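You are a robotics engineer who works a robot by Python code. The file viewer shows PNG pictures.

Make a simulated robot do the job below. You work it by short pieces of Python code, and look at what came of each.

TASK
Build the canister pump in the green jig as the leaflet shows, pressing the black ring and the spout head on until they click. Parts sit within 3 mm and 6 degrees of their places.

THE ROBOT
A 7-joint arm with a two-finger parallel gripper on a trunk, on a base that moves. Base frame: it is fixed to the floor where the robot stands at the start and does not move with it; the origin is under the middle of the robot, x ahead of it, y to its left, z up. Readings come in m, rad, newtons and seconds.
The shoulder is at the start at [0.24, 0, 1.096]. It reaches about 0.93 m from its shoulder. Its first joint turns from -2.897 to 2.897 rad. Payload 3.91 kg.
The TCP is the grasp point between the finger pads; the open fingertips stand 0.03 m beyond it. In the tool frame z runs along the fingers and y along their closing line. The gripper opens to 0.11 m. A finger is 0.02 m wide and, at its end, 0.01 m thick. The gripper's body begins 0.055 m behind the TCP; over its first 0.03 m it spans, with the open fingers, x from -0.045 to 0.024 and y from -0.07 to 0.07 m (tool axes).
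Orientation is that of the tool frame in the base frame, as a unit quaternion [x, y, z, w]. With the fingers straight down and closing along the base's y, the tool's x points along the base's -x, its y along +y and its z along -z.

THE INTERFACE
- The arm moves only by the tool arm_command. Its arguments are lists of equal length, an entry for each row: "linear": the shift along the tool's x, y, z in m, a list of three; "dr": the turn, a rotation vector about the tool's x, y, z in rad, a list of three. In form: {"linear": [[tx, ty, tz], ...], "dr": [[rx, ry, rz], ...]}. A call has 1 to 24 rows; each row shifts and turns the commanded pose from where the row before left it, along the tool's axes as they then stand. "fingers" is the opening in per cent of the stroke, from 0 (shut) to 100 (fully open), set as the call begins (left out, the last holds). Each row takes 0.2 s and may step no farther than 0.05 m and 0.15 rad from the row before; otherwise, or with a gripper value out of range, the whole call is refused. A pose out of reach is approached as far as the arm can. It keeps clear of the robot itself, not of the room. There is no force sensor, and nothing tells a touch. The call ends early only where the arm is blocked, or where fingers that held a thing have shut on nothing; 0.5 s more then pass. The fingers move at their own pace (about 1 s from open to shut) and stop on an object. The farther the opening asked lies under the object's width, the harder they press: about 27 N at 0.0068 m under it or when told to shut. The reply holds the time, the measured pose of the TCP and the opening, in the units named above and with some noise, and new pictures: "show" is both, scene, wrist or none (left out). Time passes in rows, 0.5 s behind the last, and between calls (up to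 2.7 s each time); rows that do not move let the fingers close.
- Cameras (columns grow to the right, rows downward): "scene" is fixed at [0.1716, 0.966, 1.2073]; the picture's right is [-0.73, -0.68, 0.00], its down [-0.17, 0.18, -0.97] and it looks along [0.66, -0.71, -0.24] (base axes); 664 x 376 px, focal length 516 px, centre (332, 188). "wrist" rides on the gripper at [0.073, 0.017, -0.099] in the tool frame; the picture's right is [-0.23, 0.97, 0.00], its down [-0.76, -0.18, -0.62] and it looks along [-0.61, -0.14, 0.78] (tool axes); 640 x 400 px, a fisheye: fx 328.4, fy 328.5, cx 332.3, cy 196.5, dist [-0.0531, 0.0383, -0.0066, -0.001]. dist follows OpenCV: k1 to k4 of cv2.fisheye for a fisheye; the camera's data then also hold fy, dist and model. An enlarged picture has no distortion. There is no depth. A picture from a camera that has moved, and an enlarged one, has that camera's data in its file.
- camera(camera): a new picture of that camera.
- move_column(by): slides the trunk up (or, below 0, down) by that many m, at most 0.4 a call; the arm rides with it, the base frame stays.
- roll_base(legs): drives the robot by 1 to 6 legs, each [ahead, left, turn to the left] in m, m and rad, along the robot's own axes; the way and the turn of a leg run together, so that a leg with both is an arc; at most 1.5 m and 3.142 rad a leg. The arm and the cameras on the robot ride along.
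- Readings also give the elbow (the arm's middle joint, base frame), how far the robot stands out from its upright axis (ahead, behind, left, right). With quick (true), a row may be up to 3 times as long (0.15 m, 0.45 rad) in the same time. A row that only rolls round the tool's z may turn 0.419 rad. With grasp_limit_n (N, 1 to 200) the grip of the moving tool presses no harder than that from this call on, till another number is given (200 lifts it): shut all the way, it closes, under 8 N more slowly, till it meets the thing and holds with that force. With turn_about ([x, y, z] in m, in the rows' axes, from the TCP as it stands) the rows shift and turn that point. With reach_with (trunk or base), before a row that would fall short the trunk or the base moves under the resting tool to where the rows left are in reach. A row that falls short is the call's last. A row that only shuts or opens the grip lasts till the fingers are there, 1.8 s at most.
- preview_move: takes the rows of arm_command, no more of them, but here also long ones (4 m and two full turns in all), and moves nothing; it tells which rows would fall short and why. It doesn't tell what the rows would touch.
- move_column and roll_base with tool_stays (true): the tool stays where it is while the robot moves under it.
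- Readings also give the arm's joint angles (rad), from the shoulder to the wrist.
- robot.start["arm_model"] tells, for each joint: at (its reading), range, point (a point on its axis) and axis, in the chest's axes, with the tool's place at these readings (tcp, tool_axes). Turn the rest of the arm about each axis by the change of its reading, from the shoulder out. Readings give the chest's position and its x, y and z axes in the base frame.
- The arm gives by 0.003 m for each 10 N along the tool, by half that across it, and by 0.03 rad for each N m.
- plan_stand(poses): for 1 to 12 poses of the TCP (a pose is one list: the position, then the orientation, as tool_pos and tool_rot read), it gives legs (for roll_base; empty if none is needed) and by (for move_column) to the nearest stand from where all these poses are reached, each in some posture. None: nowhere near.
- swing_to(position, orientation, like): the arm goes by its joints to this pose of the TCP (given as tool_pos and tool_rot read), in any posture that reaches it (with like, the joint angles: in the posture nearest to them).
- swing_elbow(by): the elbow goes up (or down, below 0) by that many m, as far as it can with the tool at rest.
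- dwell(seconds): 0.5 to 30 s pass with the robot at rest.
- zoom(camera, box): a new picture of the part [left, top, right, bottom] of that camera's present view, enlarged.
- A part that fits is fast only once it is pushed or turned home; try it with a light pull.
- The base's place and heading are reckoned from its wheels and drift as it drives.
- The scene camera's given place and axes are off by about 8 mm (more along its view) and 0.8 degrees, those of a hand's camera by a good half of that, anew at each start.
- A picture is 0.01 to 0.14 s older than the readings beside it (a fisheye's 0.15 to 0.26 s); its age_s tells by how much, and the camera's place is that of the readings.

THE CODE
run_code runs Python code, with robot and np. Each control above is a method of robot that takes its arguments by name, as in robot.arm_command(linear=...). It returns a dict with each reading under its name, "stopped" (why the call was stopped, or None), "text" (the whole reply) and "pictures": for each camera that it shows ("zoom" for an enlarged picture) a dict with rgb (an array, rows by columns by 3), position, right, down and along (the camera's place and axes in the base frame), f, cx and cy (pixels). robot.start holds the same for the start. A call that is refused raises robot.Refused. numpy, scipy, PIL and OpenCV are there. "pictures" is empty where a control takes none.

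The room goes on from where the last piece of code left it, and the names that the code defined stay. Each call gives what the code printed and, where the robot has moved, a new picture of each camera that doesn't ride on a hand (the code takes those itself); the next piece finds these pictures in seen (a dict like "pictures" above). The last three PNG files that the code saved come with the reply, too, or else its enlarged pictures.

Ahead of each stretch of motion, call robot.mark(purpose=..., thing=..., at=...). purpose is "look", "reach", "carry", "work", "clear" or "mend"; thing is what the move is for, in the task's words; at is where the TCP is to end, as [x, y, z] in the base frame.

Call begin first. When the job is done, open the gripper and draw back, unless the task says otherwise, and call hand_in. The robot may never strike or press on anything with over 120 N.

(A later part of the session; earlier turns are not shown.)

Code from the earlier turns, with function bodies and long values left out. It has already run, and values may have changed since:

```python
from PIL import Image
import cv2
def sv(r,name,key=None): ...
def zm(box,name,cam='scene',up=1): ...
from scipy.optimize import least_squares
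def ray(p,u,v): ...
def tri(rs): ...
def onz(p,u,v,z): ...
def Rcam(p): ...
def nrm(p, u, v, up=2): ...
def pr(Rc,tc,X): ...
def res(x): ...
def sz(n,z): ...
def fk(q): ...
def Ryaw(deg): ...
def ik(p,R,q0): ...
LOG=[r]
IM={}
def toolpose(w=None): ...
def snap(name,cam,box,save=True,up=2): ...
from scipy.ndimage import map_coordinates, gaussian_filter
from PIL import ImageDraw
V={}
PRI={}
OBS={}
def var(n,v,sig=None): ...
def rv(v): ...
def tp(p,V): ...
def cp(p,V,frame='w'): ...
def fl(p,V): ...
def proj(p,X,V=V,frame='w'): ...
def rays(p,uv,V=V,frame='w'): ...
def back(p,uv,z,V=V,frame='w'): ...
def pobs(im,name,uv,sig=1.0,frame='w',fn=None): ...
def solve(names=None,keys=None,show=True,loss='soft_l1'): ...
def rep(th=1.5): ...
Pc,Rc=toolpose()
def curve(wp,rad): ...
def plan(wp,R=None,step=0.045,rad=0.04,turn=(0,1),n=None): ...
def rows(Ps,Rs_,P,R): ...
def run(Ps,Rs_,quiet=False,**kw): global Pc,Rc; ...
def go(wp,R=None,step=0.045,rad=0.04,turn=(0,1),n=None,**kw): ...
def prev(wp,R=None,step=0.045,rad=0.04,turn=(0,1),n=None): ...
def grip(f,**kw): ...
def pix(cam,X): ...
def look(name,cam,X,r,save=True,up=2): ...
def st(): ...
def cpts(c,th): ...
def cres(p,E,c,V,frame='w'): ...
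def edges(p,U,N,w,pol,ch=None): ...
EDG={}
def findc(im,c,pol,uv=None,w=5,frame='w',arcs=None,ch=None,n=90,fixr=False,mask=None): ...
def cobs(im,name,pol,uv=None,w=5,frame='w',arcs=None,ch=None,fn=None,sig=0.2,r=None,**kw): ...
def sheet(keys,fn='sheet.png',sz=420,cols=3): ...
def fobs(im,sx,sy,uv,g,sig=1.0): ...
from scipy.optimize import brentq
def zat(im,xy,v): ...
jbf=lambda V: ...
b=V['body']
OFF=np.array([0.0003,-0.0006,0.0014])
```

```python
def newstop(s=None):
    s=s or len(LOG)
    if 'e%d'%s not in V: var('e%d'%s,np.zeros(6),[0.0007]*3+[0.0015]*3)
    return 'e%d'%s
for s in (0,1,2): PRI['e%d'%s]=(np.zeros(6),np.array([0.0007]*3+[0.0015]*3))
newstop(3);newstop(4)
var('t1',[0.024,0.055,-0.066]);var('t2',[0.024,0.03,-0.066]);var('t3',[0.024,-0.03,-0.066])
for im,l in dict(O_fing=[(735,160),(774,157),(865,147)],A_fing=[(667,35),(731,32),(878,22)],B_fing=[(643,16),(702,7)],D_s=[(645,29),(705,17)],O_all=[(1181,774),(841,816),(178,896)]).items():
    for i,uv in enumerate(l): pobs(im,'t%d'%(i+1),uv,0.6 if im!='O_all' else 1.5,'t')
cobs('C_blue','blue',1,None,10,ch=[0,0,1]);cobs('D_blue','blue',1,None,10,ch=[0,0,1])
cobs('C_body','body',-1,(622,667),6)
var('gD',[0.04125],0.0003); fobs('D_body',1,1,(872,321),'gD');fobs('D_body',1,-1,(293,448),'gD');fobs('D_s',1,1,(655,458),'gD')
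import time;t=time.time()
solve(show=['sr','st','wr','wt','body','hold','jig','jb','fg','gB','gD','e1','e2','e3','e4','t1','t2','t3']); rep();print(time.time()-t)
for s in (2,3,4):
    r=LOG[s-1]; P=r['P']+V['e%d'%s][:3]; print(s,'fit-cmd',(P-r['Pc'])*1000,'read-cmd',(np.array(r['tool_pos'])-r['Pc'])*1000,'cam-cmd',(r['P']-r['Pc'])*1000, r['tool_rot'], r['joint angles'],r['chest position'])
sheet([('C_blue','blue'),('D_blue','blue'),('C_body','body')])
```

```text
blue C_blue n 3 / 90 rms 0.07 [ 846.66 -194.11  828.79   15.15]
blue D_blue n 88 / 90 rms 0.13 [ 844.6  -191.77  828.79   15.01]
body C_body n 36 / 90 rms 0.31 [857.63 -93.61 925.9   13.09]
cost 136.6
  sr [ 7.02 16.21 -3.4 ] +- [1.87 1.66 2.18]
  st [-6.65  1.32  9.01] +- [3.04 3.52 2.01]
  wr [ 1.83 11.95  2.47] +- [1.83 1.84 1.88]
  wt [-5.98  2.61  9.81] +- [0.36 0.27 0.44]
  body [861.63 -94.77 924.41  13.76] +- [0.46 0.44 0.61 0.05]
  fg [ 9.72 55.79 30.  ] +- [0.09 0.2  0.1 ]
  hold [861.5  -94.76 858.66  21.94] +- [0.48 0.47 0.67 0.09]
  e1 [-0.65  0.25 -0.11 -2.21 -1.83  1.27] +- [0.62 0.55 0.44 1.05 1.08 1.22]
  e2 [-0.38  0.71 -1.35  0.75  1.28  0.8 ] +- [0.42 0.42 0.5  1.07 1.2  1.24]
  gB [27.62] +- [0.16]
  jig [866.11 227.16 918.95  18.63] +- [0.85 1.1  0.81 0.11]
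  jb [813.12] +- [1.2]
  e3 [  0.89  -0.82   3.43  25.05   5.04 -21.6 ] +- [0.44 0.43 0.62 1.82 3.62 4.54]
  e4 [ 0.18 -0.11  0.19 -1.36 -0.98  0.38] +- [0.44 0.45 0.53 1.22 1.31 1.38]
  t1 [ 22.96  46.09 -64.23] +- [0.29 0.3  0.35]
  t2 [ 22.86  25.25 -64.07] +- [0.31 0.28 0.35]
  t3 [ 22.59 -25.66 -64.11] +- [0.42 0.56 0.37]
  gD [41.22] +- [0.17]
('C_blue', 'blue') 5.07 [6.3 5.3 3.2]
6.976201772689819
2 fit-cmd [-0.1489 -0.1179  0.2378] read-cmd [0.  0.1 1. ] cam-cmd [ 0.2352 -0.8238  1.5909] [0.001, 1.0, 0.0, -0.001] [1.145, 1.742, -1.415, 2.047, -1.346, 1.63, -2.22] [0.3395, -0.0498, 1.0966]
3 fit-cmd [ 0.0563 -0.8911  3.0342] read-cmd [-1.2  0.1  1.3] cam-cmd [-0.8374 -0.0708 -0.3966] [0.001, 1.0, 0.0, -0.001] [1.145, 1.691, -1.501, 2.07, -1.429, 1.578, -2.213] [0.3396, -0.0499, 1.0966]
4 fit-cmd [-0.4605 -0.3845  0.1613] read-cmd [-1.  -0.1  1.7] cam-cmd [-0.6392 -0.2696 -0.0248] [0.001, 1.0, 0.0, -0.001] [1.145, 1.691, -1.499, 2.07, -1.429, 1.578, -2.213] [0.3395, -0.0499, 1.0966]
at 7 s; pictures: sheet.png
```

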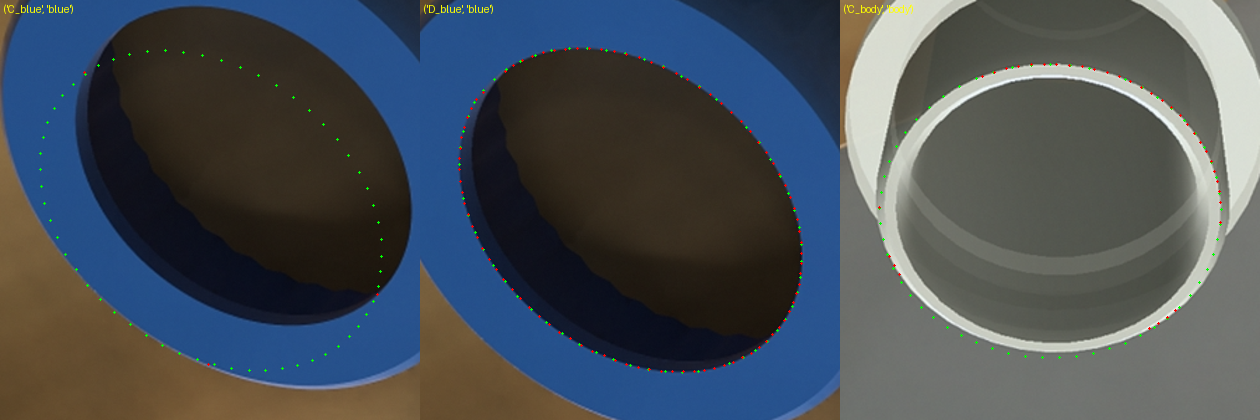

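```python
for k in [k for k in OBS if k[0].startswith('C_')]: OBS.pop(k); EDG.pop(k,None)
V.pop('e3');PRI.pop('e3')
def shift(a,b,box):
    f=lambda x:cv2.cvtColor(np.ascontiguousarray(x[box[1]:box[3],box[0]:box[2]]),cv2.COLOR_RGB2GRAY).astype(np.float32)
    M=np.eye(2,3,dtype=np.float32); c,M=cv2.findTransformECC(f(a),f(b),M,cv2.MOTION_TRANSLATION,(3,100,1e-5),None,5); return round(c,3),M[:,2]
for n,box in [('B_body',(150,180,450,480)),('B_fing',(200,0,460,240))]:
    old=np.array(Image.open(n+'.png').resize(IM[n]['rgb'].shape[1::-1],Image.LANCZOS)); print(n,shift(old,IM[n]['rgb'],box),IM[n]['age_s'])
solve(show=['sr','st','wr','wt','body','hold','jig','jb','fg','e1','e2','e4','blue','ball']); rep()
for s in (2,4):
    r=LOG[s-1]; P=r['P']+V['e%d'%s][:3]; print(s,'fit-cmd',(P-r['Pc'])*1000)
```

```text
B_body (1.0, array([-0.0012,  0.    ], dtype=float32)) 0.225
B_fing (1.0, array([0.0008, 0.0162], dtype=float32)) 0.101
cost 34.4
  sr [ 7.97 14.51 -4.3 ] +- [1.89 1.67 2.17]
  st [-5.11  0.28  9.25] +- [2.98 3.54 2.01]
  wr [1.42 9.68 2.28] +- [1.86 1.87 1.89]
  wt [-5.78  2.52 10.09] +- [0.36 0.28 0.44]
  blue [ 845.18 -192.78  828.35   15.09] +- [0.61 0.71 0.77 0.05]
  ball [ 889.54 -192.95  816.81] +- [0.75 0.82 0.95]
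  body [861.84 -94.87 925.28  13.78] +- [0.52 0.5  0.6  0.05]
  fg [ 9.72 55.74 30.  ] +- [0.09 0.2  0.1 ]
  hold [861.81 -94.79 859.53  21.9 ] +- [0.55 0.54 0.67 0.09]
  e1 [-0.38  0.03  0.26 -1.59 -1.41  0.12] +- [0.6  0.55 0.44 1.01 1.05 1.14]
  e2 [-0.18  0.54 -0.59  1.58  1.99 -0.44] +- [0.48 0.49 0.49 1.1  1.27 1.2 ]
  jig [866.75 226.54 920.    18.62] +- [0.88 1.12 0.82 0.11]
  jb [814.71] +- [1.22]
  e4 [ 0.54 -0.51  0.7   0.22  0.3  -0.26] +- [0.5  0.52 0.54 1.14 1.25 1.37]
2 fit-cmd [ 0.0547 -0.2838  1.0041]
4 fit-cmd [-0.0991 -0.7845  0.6767]
at 7 s; pictures: none, as the robot has not moved
```

```python
def go(wp,R=None,step=0.045,rad=0.04,turn=(0,1),n=None,rest=1,**kw):
    Ps,Rs_=plan(wp,R,step,rad,turn,n)
    return run(list(Ps)+[Ps[-1]]*rest,list(Rs_)+[Rs_[-1]]*rest,**kw)
OFF=np.array([0.0,-0.0005,0.0007])
J=V['jig'][:3].copy()
wp=[[Pc[0],Pc[1],1.085],[J[0],J[1]+0.0005,1.085],[J[0],J[1]+0.0005,1.059]]
prev(wp,rad=[0.07,0.026])
robot.mark(purpose='carry',thing='pump body',at=[J[0],J[1],0.954])
go(wp,rad=[0.07,0.026],step=0.04)
look('E_jig','wrist',J,0.03); look('E_body','wrist',Pc+[0,0,-0.025],0.03); look('E_s','scene',[J,Pc+[0,0,0.07]],0.01);
look('E_s6','scene',J+[0,0,0.03],0.01,save=False);look('E_s7','scene',Pc+[0,0,0.02],0.01,save=False);
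```

```text
14 every row is in reach
#5 t 10.0 rows 16 stop None P [ 867.41  225.81 1057.4 ] err [ 0.66 -1.23 -1.6 ] rerr [-0.3  2.8 -0.8] read-P [0.6 0.5 1.7] w 0.0271
at 10 s; pictures: scene, E_jig.png, E_body.png, E_s.png
```

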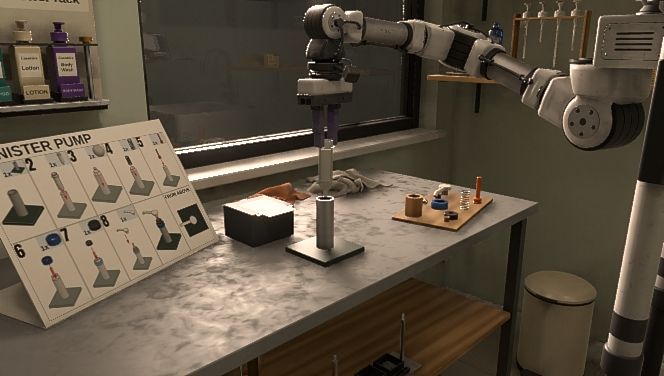

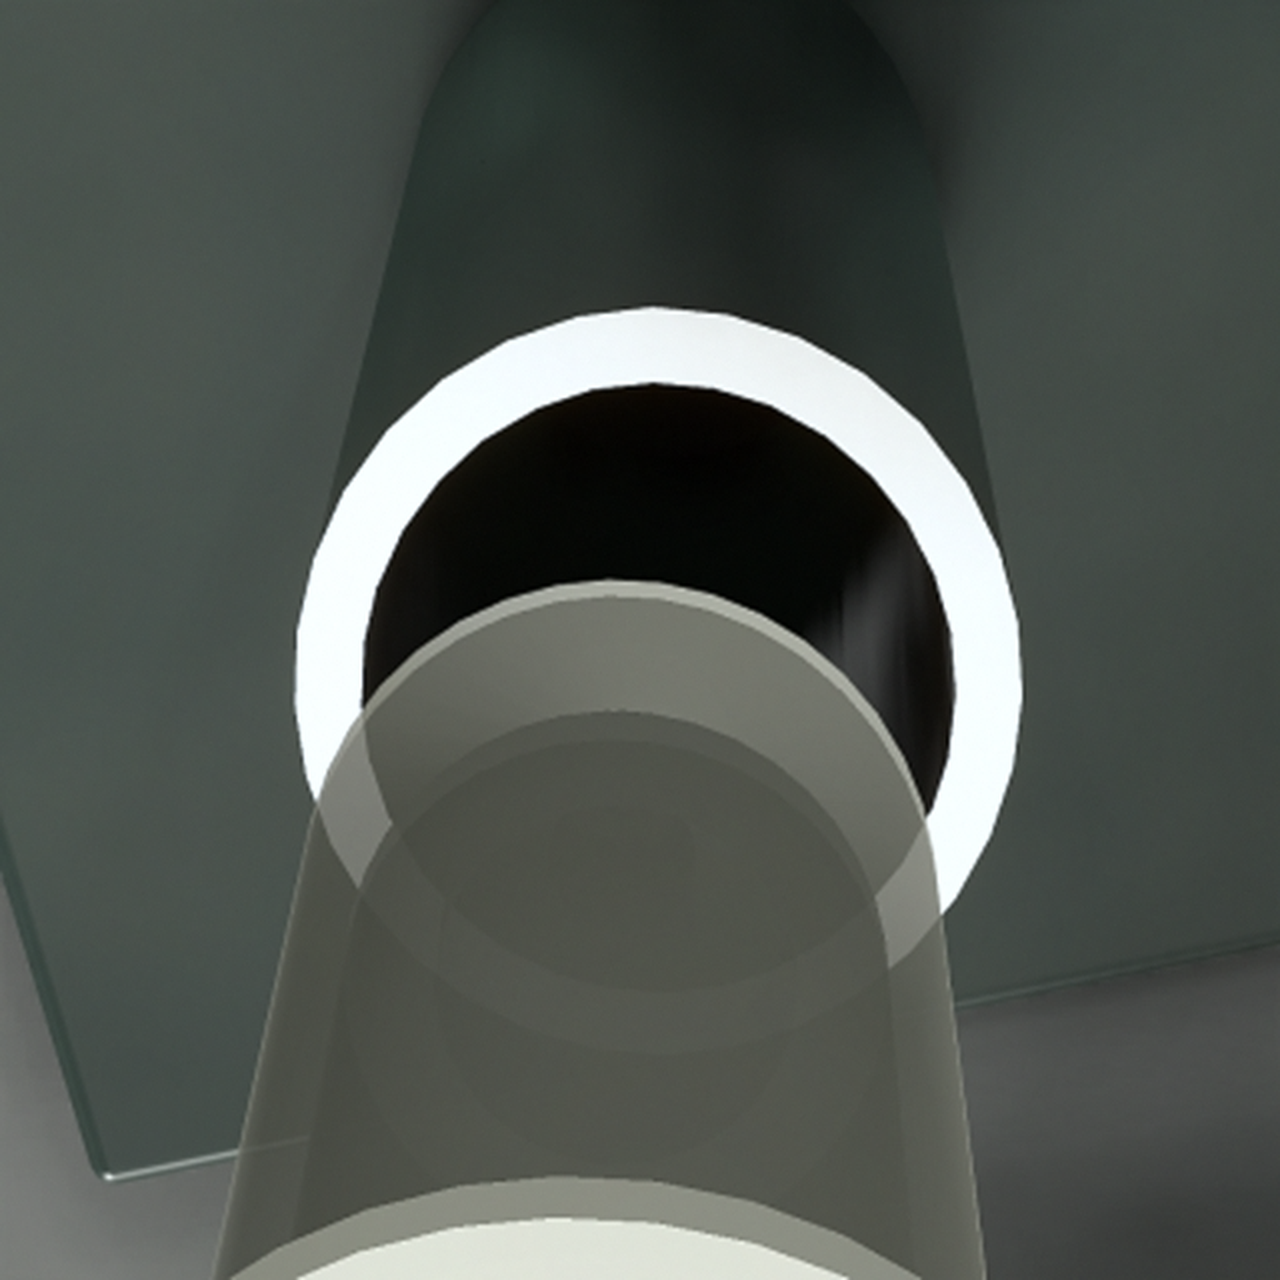

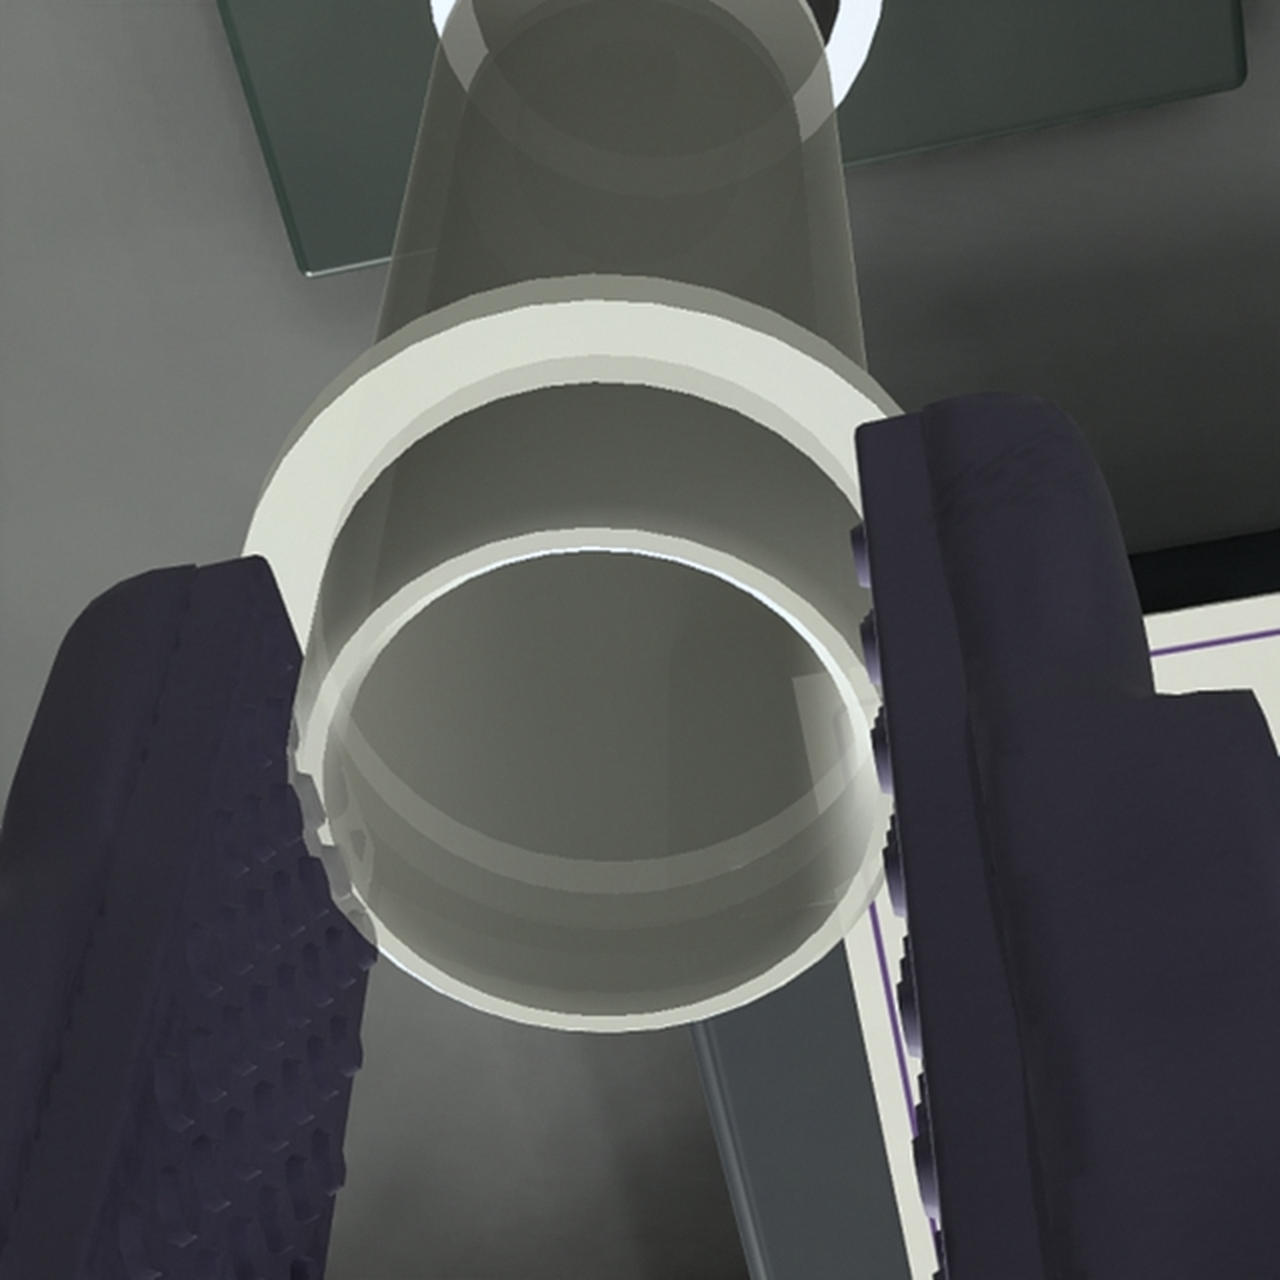

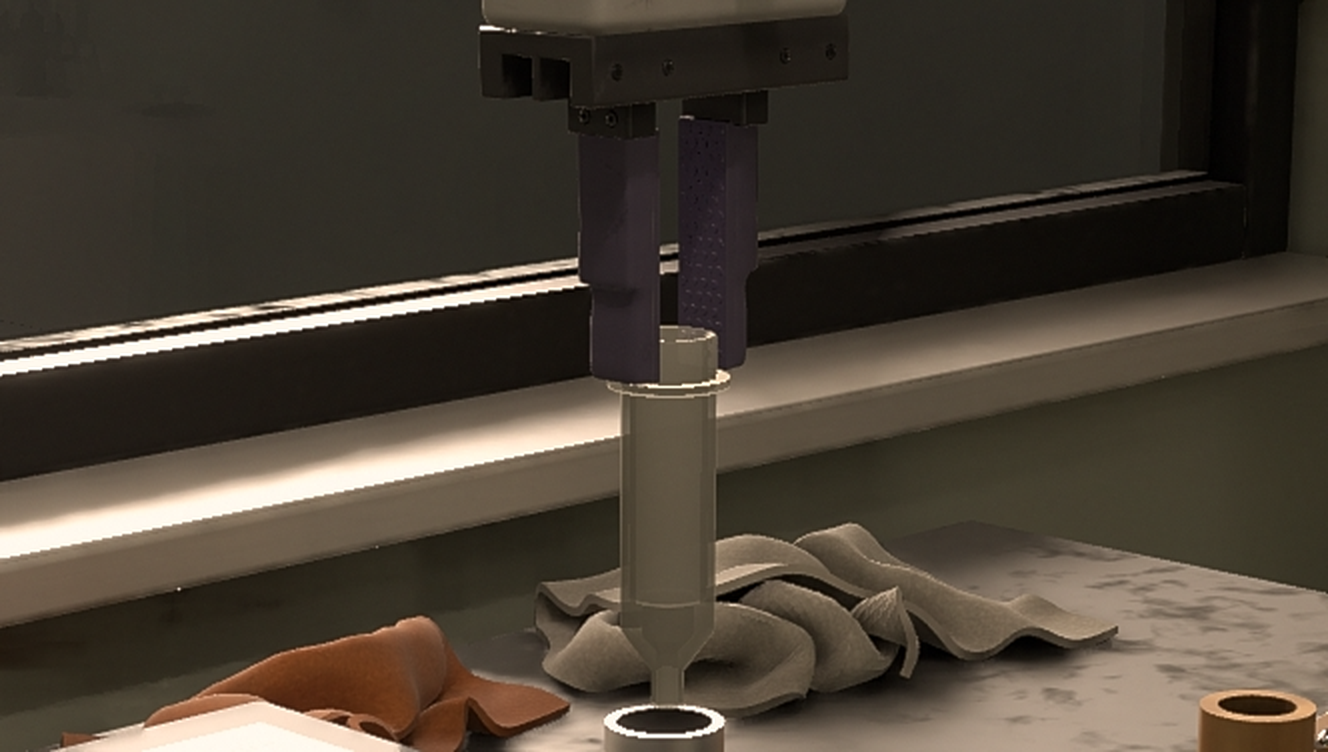

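```python
e=newstop()
for i,uv in enumerate([(616,72),(669,68),(785,56)]): pobs('E_s','t%d'%(i+1),uv,0.6,'t')
cobs('E_jig','jig',-1,(658,690),6,arcs=[(70,285)],sig=0.3)
var('jigi',[0.015]); jif=lambda V:np.r_[V['jig'][:3],V['jigi']]
cobs('E_jig','jigi',1,(658,690),6,arcs=[(80,265)],fn=jif,sig=0.3); cobs('S_jig6','jigi',1,None,3,fn=jif)
var('hb',[0,0,0.018]); hbf=lambda V:np.r_[V['hb'],V['body'][3]]
cobs('E_body','hb',-1,(600,780),8,'t',arcs=[(-70,70),(130,230)],fn=hbf,sig=0.4)
solve(show=['sr','st','wr','wt','jig','jigi','jb','hb','e1','e2','e4',e,'ball']); rep()
def sil(im,c,z0,z1,pol=0,w=3,sides=(-1,1),n=25,ch=None):
    # lateral offset (to the picture's right) and radius of an upright cylinder, from its outline
    p=IM[im]; R,t=cp(p,V); c=np.array(c,float); d=c[:2]-t[:2]; D=np.linalg.norm(d); d/=D; l=np.array([d[1],-d[0]]); out=[]
    zz=np.linspace(z0,z1,n)
    for s in sides:
        X=np.c_[np.tile(c[:2]+s*l*c[-1],(n,1)),zz]; U=proj(p,X); E,ok=edges(p,U,np.tile([s,0.],(n,1)),w,pol,ch)
        o,dd=rays(p,E[ok]); dd=dd[:,:2]/np.linalg.norm(dd[:,:2],axis=1)[:,None]; v=D*(dd@l); out.append((np.median(v),np.std(v),ok.sum()))
    s=' '.join('%.2f(%.2f,%d)'%(a*1e3,b*1e3,k) for a,b,k in out)
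    if len(out)==2: print(im,'z %.3f-%.3f'%(z0,z1),'lat %.2f r %.2f'%((out[0][0]+out[1][0])*500,(out[1][0]-out[0][0])*500),s,'l',l)
    else: print(im,s)
    return out
J=V['jig'].copy()
sil('E_s6',J,0.905,0.912); sil('E_s6',[J[0],J[1],0.0145],0.957,0.975); sil('E_s',[J[0],J[1],0.0145],0.99,1.02); sil('E_s6',[J[0],J[1],0.005],0.93,0.936)
zsh=zat('E_s',J,626); print('shoulder z',zsh,'flange bottom',zat('E_s',J,387),'seat',zat('E_s',J,597))
findc('E_jig',[J[0],J[1],zsh,0.0145],-1,(622,905),10,arcs=[(120,240)],fixr=True)
P,R=tp(IM['E_s'],V); print('tool',P,P-Pc,'body top',P+R@V['hb'])
Image.fromarray(IM['E_s6']['rgb']).resize((1328,752),Image.LANCZOS).save('E_s6.png')
```

```text
jig E_jig n 52 / 54 rms 0.29 [866.98 227.64 920.    18.27]
jigi E_jig n 46 / 47 rms 0.26 [866.98 227.64 920.    14.93]
jigi S_jig6 n 90 / 90 rms 0.25 [866.79 226.5  920.    14.82]
hb E_body n 51 / 60 rms 0.32 [ 0.08  0.09 18.   13.73]
cost 46.2
  sr [ 6.21 15.1  -4.74] +- [1.56 1.5  1.92]
  st [-5.7   3.15  8.05] +- [2.56 2.38 1.74]
  wr [ 2.49 10.38  2.56] +- [1.69 1.73 1.67]
  wt [-5.73  2.71  9.82] +- [0.32 0.25 0.36]
  ball [ 889.56 -193.25  816.46] +- [0.71 0.79 0.86]
  e1 [-0.39  0.38  0.18 -1.71 -1.29  0.25] +- [0.53 0.5  0.39 0.98 0.99 1.13]
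  e2 [-0.02  0.55 -0.85  1.57  2.   -0.65] +- [0.44 0.47 0.45 1.07 1.21 1.16]
  jig [867.08 227.09 919.08  18.43] +- [0.62 0.65 0.64 0.05]
  jb [813.52] +- [1.02]
  e4 [ 0.65 -0.54  0.38  0.15  0.29 -0.3 ] +- [0.47 0.5  0.47 1.12 1.23 1.36]
  e5 [-0.23 -0.35  0.63  0.11 -0.15  0.13] +- [0.54 0.61 0.53 1.3  1.26 1.48]
  jigi [15.04] +- [0.05]
  hb [-0.18  0.03 18.38] +- [0.25 0.11 0.4 ]
E_s6 z 0.905-0.912 lat 0.03 r 18.54 -18.51(0.06,25) 18.57(0.04,25) l [-0.7268 -0.6868]
E_s6 z 0.957-0.975 lat 0.90 r 14.37 -13.47(0.13,24) 15.26(0.13,24) l [-0.7268 -0.6868]
E_s z 0.990-1.020 lat 1.07 r 14.15 -13.07(0.23,25) 15.22(0.11,25) l [-0.7268 -0.6868]
E_s6 z 0.930-0.936 lat 0.83 r 5.13 -4.30(0.09,25) 5.95(0.03,22) l [-0.7268 -0.6868]
shoulder z 0.9494290554985038 flange bottom 1.0238325139909192 seat 0.9586045726342887
E_jig n 25 / 30 rms 0.28 [866.96 225.59 949.43  14.5 ]
tool [0.8672 0.2255 1.058 ] [ 0.0004 -0.0016 -0.001 ] body top [0.8673 0.2255 1.0396]
at 10 s; pictures: E_s6.png
```

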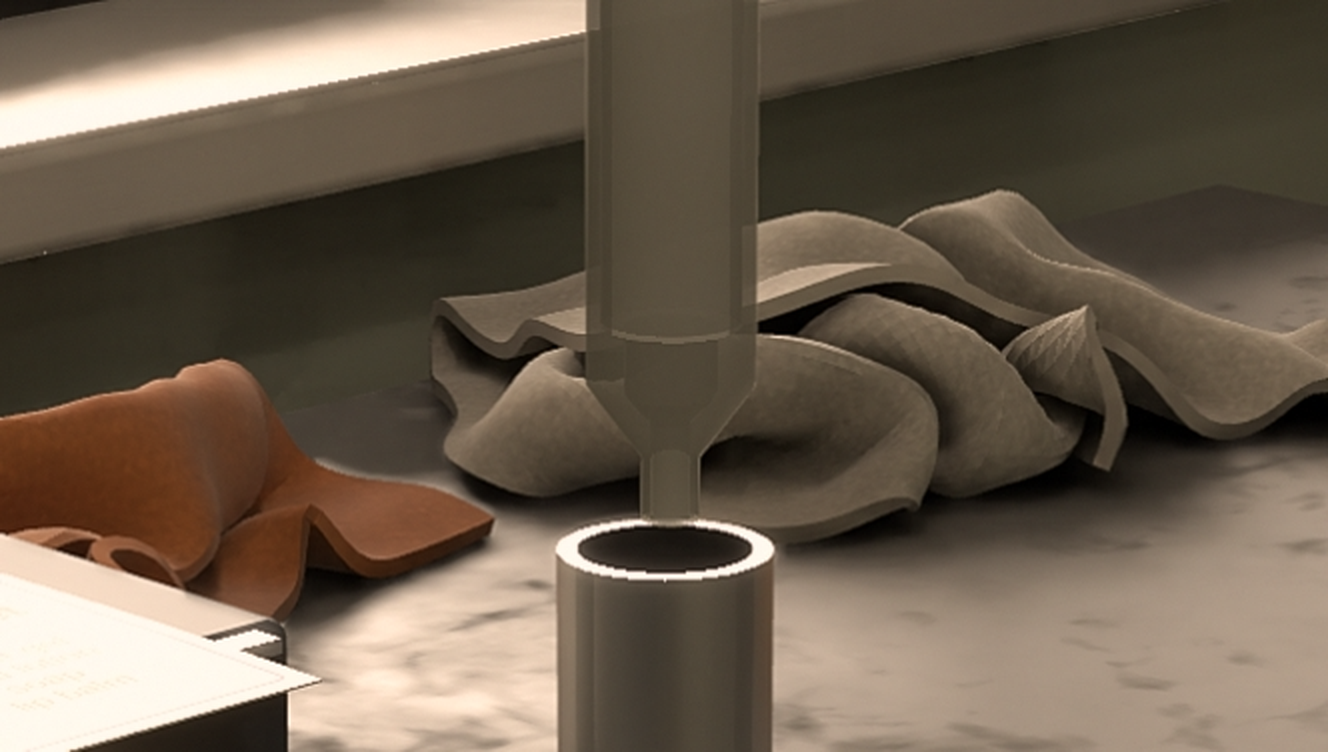

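```python
a=Pc+[-0.0001,0.0015,-0.015]; b=Pc+[-0.0001,0.0015,-0.1043]
robot.mark(purpose='carry',thing='pump body',at=b.round(4).tolist())
go([a,b],rad=0.005,step=0.015)
look('F_body','wrist',Pc+[0,0,-0.025],0.03); look('F_s','scene',J[:3]+[0,0,0.045],0.01);
```

```text
#6 t 12.3 rows 11 stop None P [867.53 226.56 954.56] err [ 0.88 -1.98 -0.14] rerr [-3.3  2.7 -0.2] read-P [0.8 2.1 1.6] w 0.0271
at 12 s; pictures: scene, F_body.png, F_s.png
```

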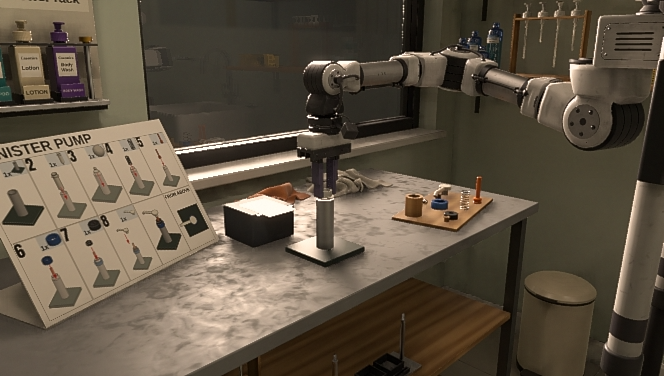

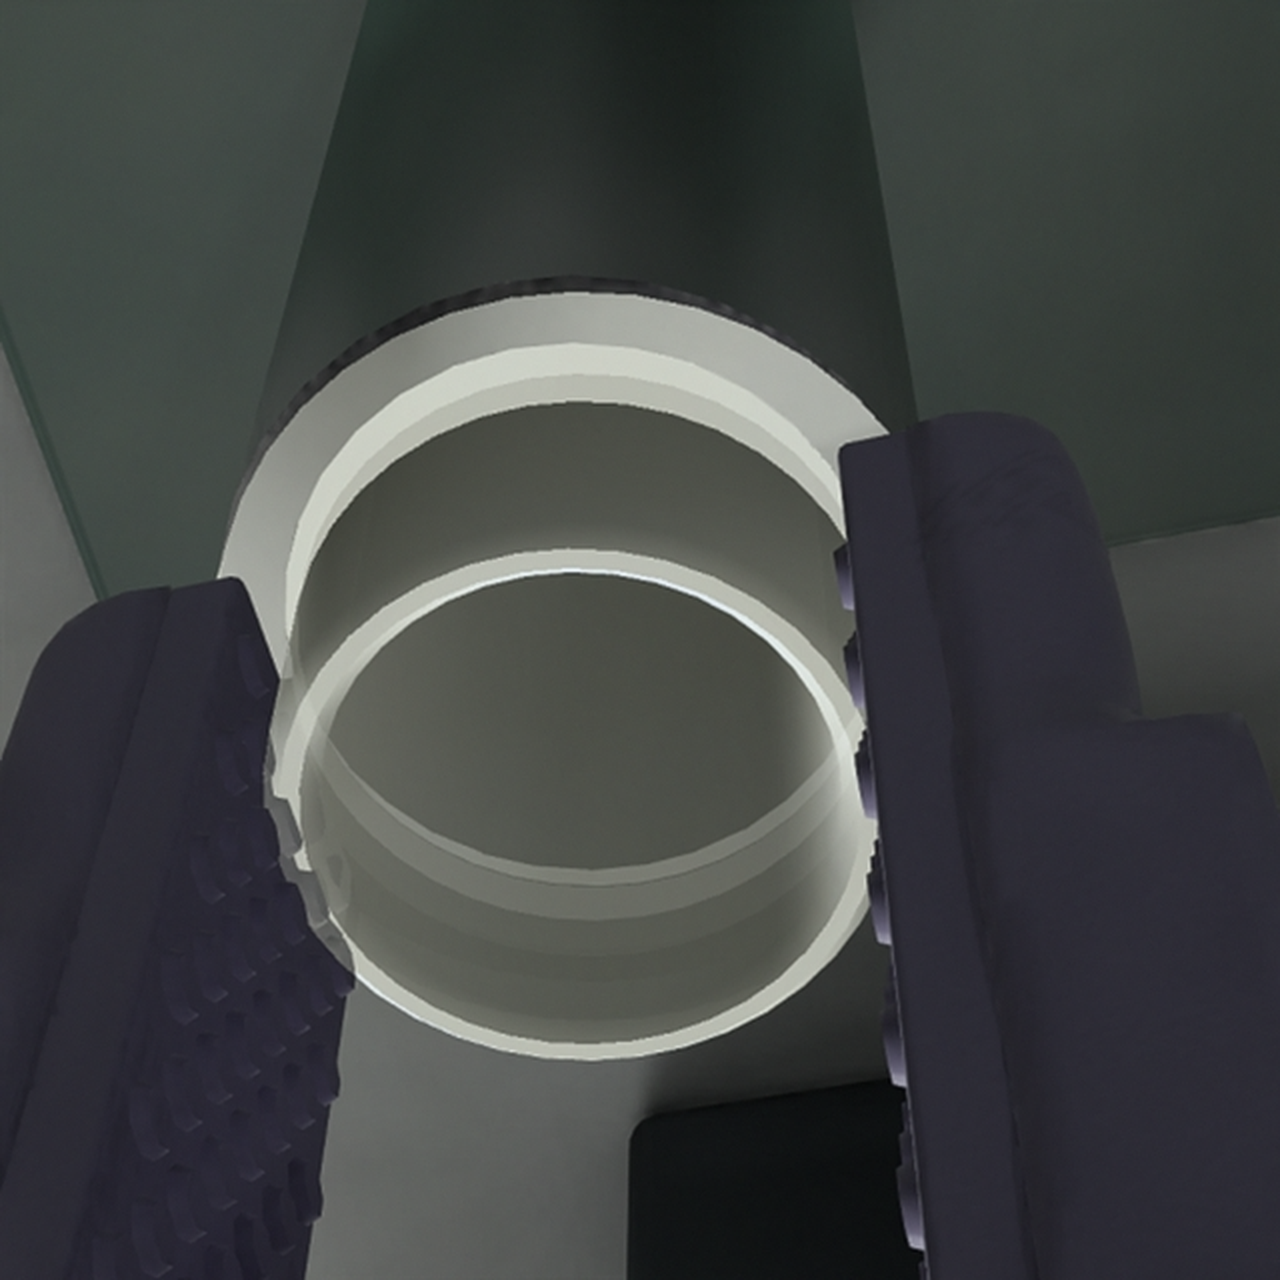

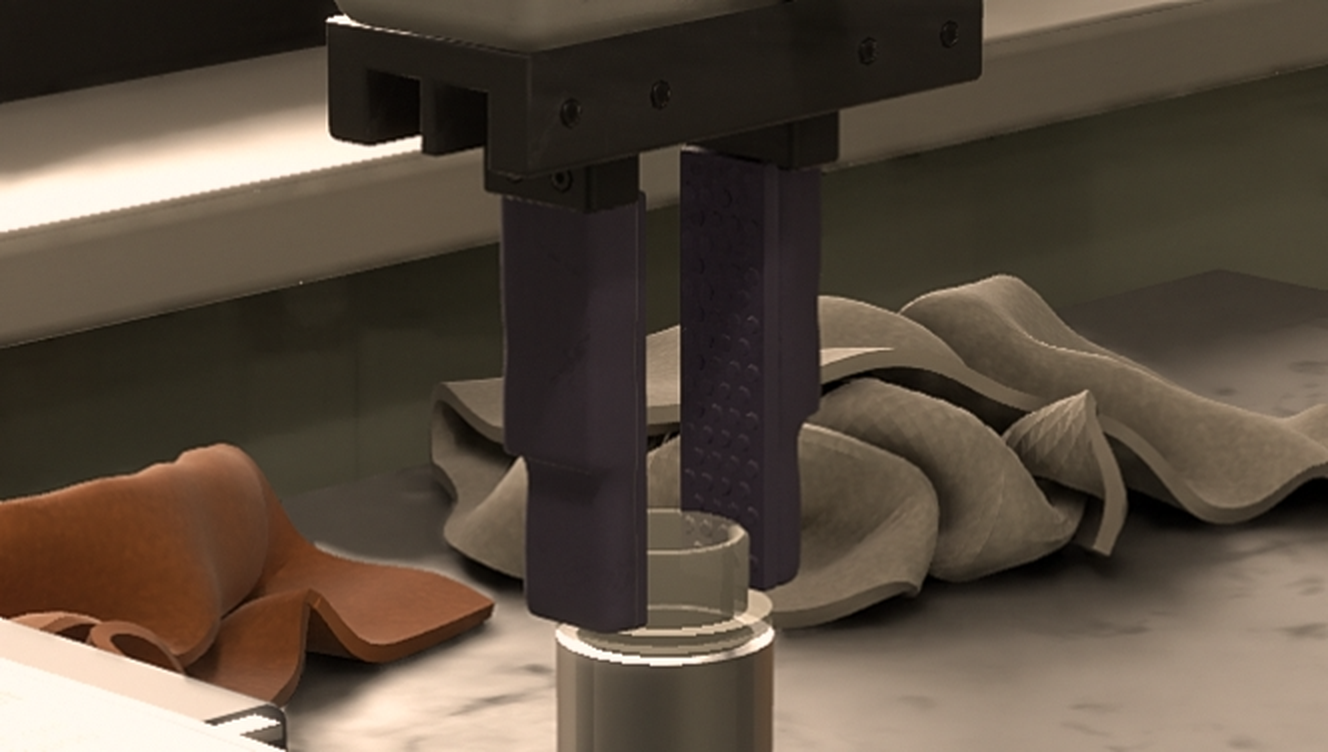

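```python
e=newstop()
for i,uv in enumerate([(570,112),(660,94),(868,51)]): pobs('F_s','t%d'%(i+1),uv,0.6,'t')
robot.mark(purpose='clear',thing='pump body',at=[0.867,0.228,0.99])
run([Pc+[0,0,-0.0012]]*2,[Rc]*2,fingers=36)
B=V['ball'].copy(); t=np.array([B[0],B[1]+0.0003,0.8422])
wp=[[Pc[0],Pc[1],1.0],[t[0],t[1],0.96],t]
prev(wp,rad=[0.024,0.08])
robot.mark(purpose='reach',thing='steel ball',at=t.round(4).tolist())
go(wp,rad=[0.024,0.08])
look('G_ball','wrist',B,0.025); look('G_s','scene',B+[0,0,0.04],0.01); look('G_j','scene',J[:3]+[0,0,0.01],0.01); look('G_blue','wrist',V['blue'][:3],0.025,save=False);
```

```text
#7 t 13.1 rows 2 stop None P [867.85 227.97 953.94] err [ 1.2  -0.57  0.44] rerr [-1.6  2.6  0.4] read-P [0.7 0.1 0.1] w 0.0392
16 every row is in reach
#8 t 17.0 rows 17 stop None P [ 890.68 -194.16  842.3 ] err [ 1.12 -1.22  0.1 ] rerr [-0.3  0.1 -0.5] read-P [-1.5  1.  -0.7] w 0.0392
at 17 s; pictures: scene, G_ball.png, G_s.png, G_j.png
```

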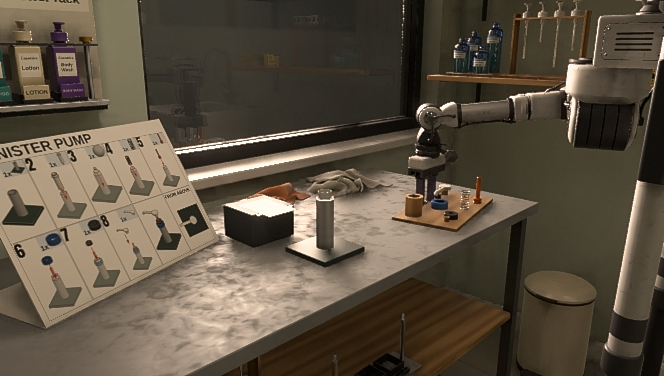

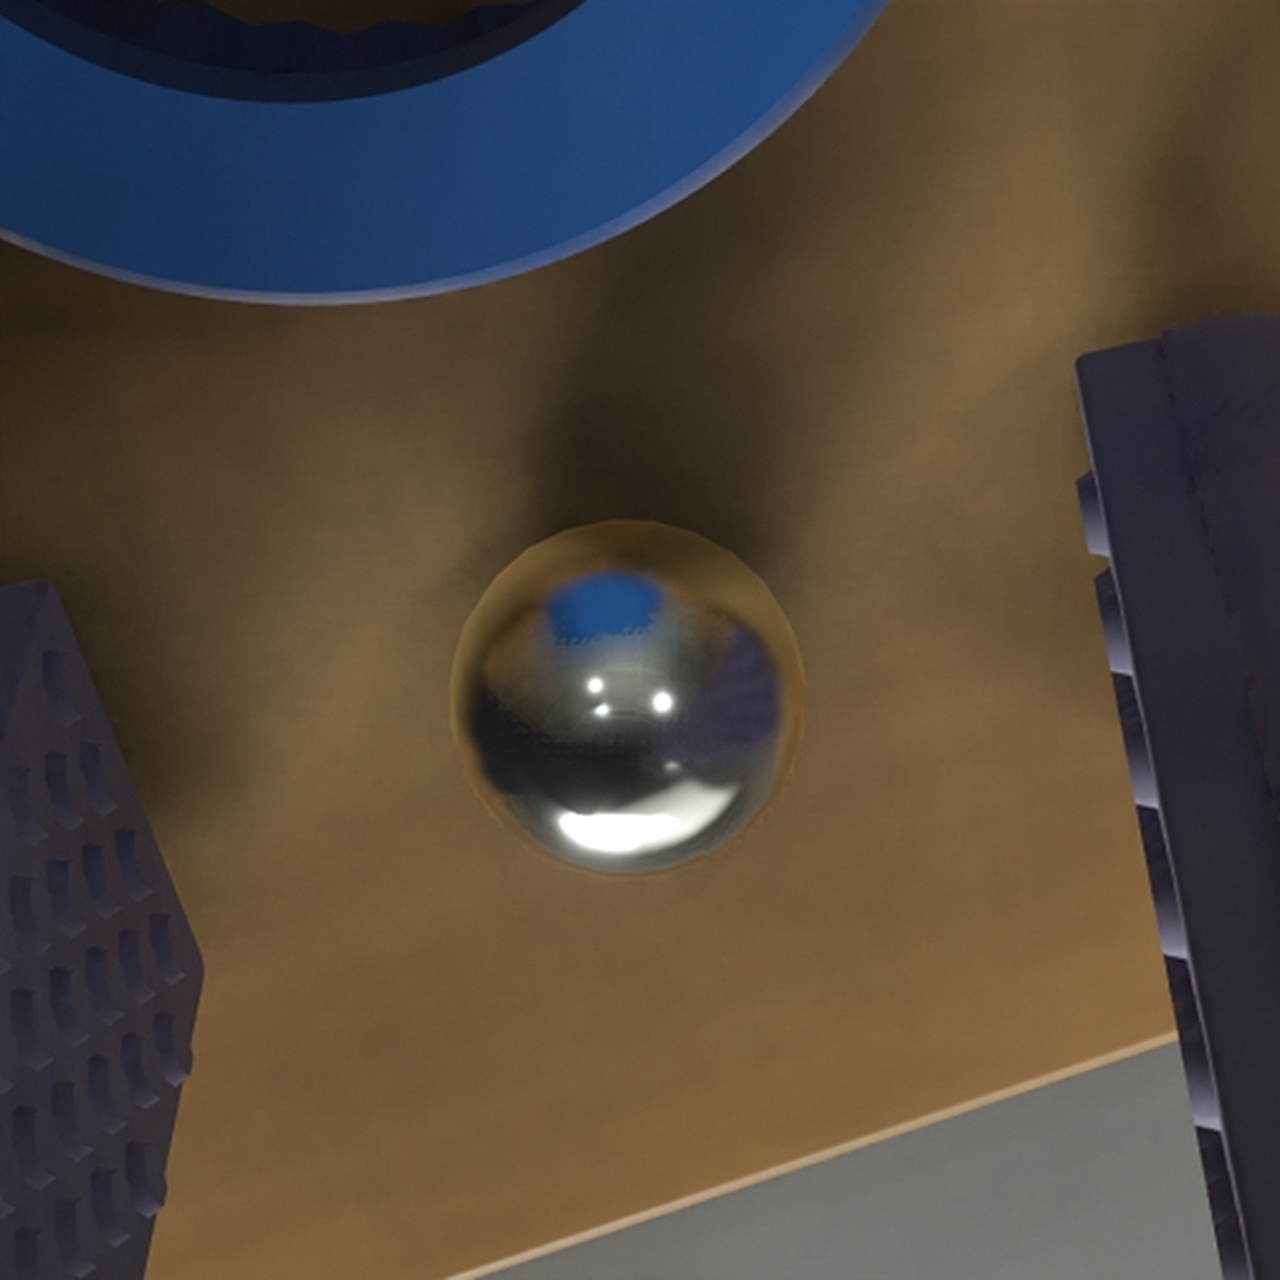

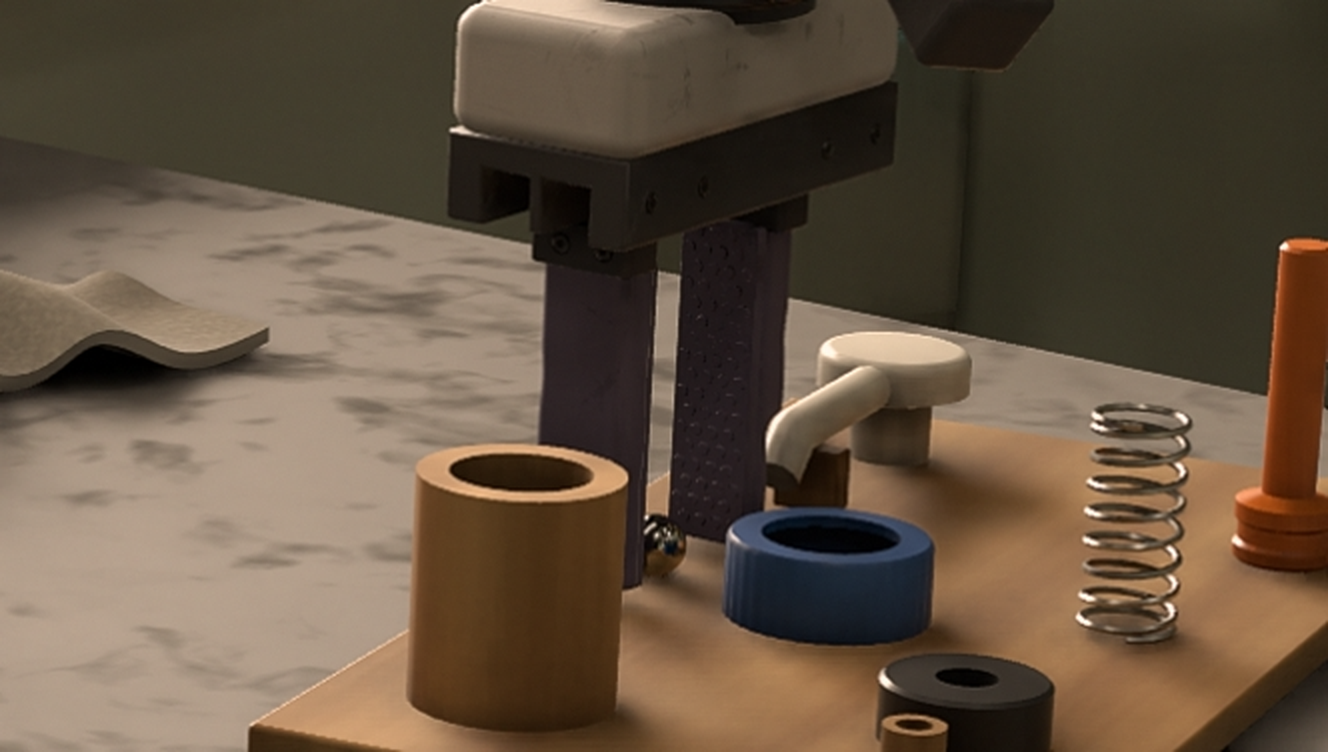

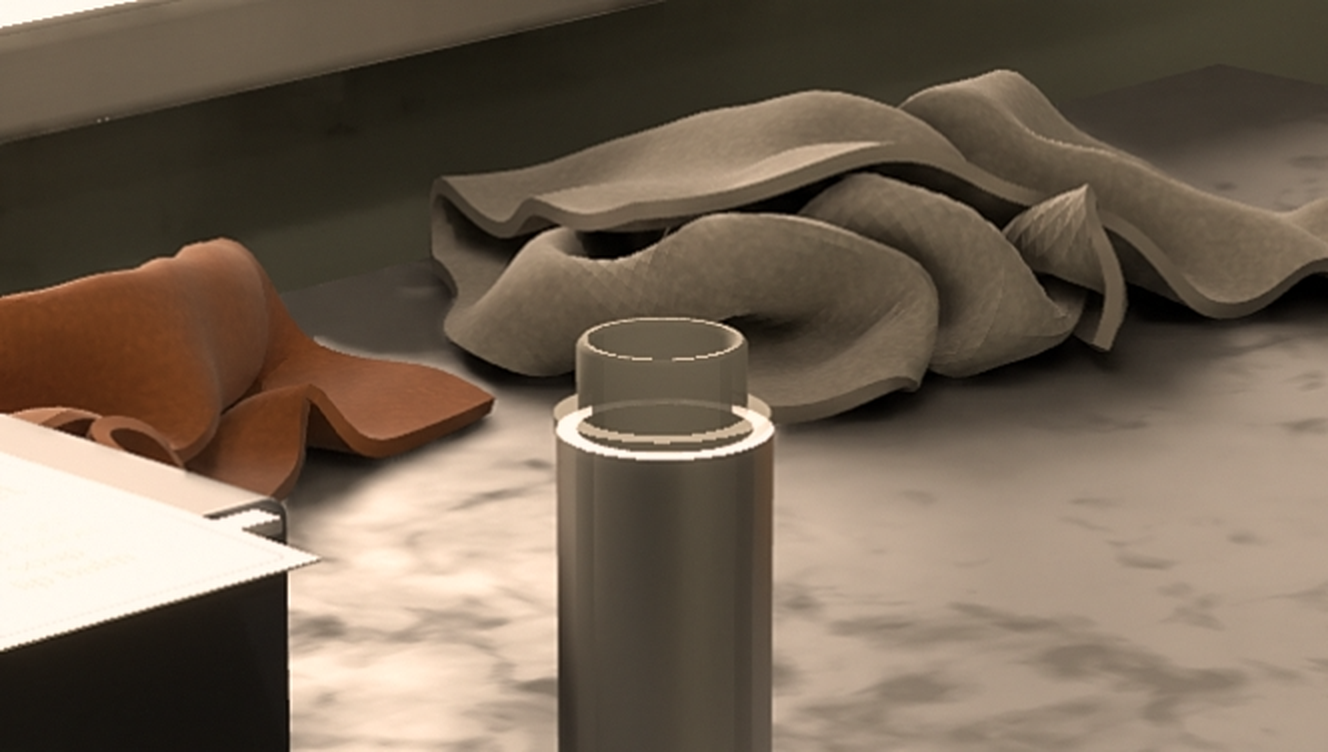

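```python
e=newstop()
for i,uv in enumerate([(651,203),(703,186),(827,149)]): pobs('G_s','t%d'%(i+1),uv,0.6,'t')
pobs('G_ball','ball',(627,698),1.0)
var('gG',[0.0353],0.0003); fobs('G_ball',1,1,(1075,356),'gG');fobs('G_ball',1,-1,(49,578),'gG');fobs('G_ball',-1,-1,(205,966),'gG');fobs('G_s',1,1,(641,586),'gG')
cobs('G_blue','blue',1,None,8,ch=[0,0,1],sig=0.4)
solve(show=['sr','st','wr','wt','jig','blue','e5','e6',e,'ball','spring','pist','head','black']); rep()
P,R=tp(IM['G_ball'],V); print('ball in tool',R.T@(V['ball']-P)*1000,'fit-cmd',(P-Pc)*1000)
J=V['jig'].copy(); sil('G_j',[J[0],J[1],0.0145],0.926,0.932); print('body top',zat('G_j',J,339))
```

```text
blue G_blue n 86 / 90 rms 0.11 [ 844.56 -192.77  828.05   15.07]
cost 51.0
  sr [ 6.47 15.48 -4.37] +- [1.28 1.38 1.58]
  st [-6.18  3.08  8.37] +- [2.21 1.81 1.51]
  wr [ 2.69 10.94  3.27] +- [1.45 1.6  1.37]
  wt [-6.03  2.73  9.98] +- [0.27 0.21 0.3 ]
  black [ 778.43 -137.    822.74    6.44] +- [0.41 0.44 0.47 0.04]
  blue [ 845.05 -193.07  827.74   15.11] +- [0.43 0.48 0.5  0.03]
  ball [ 889.66 -193.39  816.09] +- [0.51 0.5  0.64]
  spring [ 791.06 -227.76  857.82] +- [0.55 0.73 0.69]
  pist [ 791.9  -301.11  883.44] +- [0.56 0.86 0.64]
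  head [ 901.83 -314.61  836.87] +- [0.94 1.42 0.98]
  jig [867.17 226.94 918.78  18.43] +- [0.53 0.55 0.51 0.05]
  e5 [-0.27 -0.4   0.48 -0.1   0.    0.02] +- [0.48 0.53 0.44 1.29 1.25 1.48]
  e6 [ 0.19  0.05  0.38  0.23  0.09 -0.01] +- [0.58 0.59 0.45 1.42 1.49 1.46]
  e8 [ 0.17 -0.23  0.21  0.5  -0.42  0.17] +- [0.45 0.49 0.47 1.41 1.37 1.43]
ball in tool [ 1.2083  1.0041 26.4169] fit-cmd [ 1.2904 -1.4524  0.306 ]
G_j z 0.926-0.932 lat -0.60 r 14.57 -15.18(0.02,25) 13.97(0.14,25) l [-0.7266 -0.6871]
body top 0.934588933761616
at 17 s; pictures: none, as the robot has not moved
```

```python
run([Pc+[-0.001,0.0009,-0.0008]]*4,[Rc]*4,fingers=0,grasp_limit_n=15)
look('H_ball','wrist',B,0.025); look('H_s','scene',B+[0,0,0.04],0.01);
```

```text
#9 t 18.2 rows 4 stop None P [ 888.35 -192.87  841.05] err [-0.21 -0.83 -0.35] rerr [-0.2 -0.7 -0.7] read-P [0.  0.8 1.3] w 0.0193
at 18 s; pictures: scene, H_ball.png, H_s.png
```

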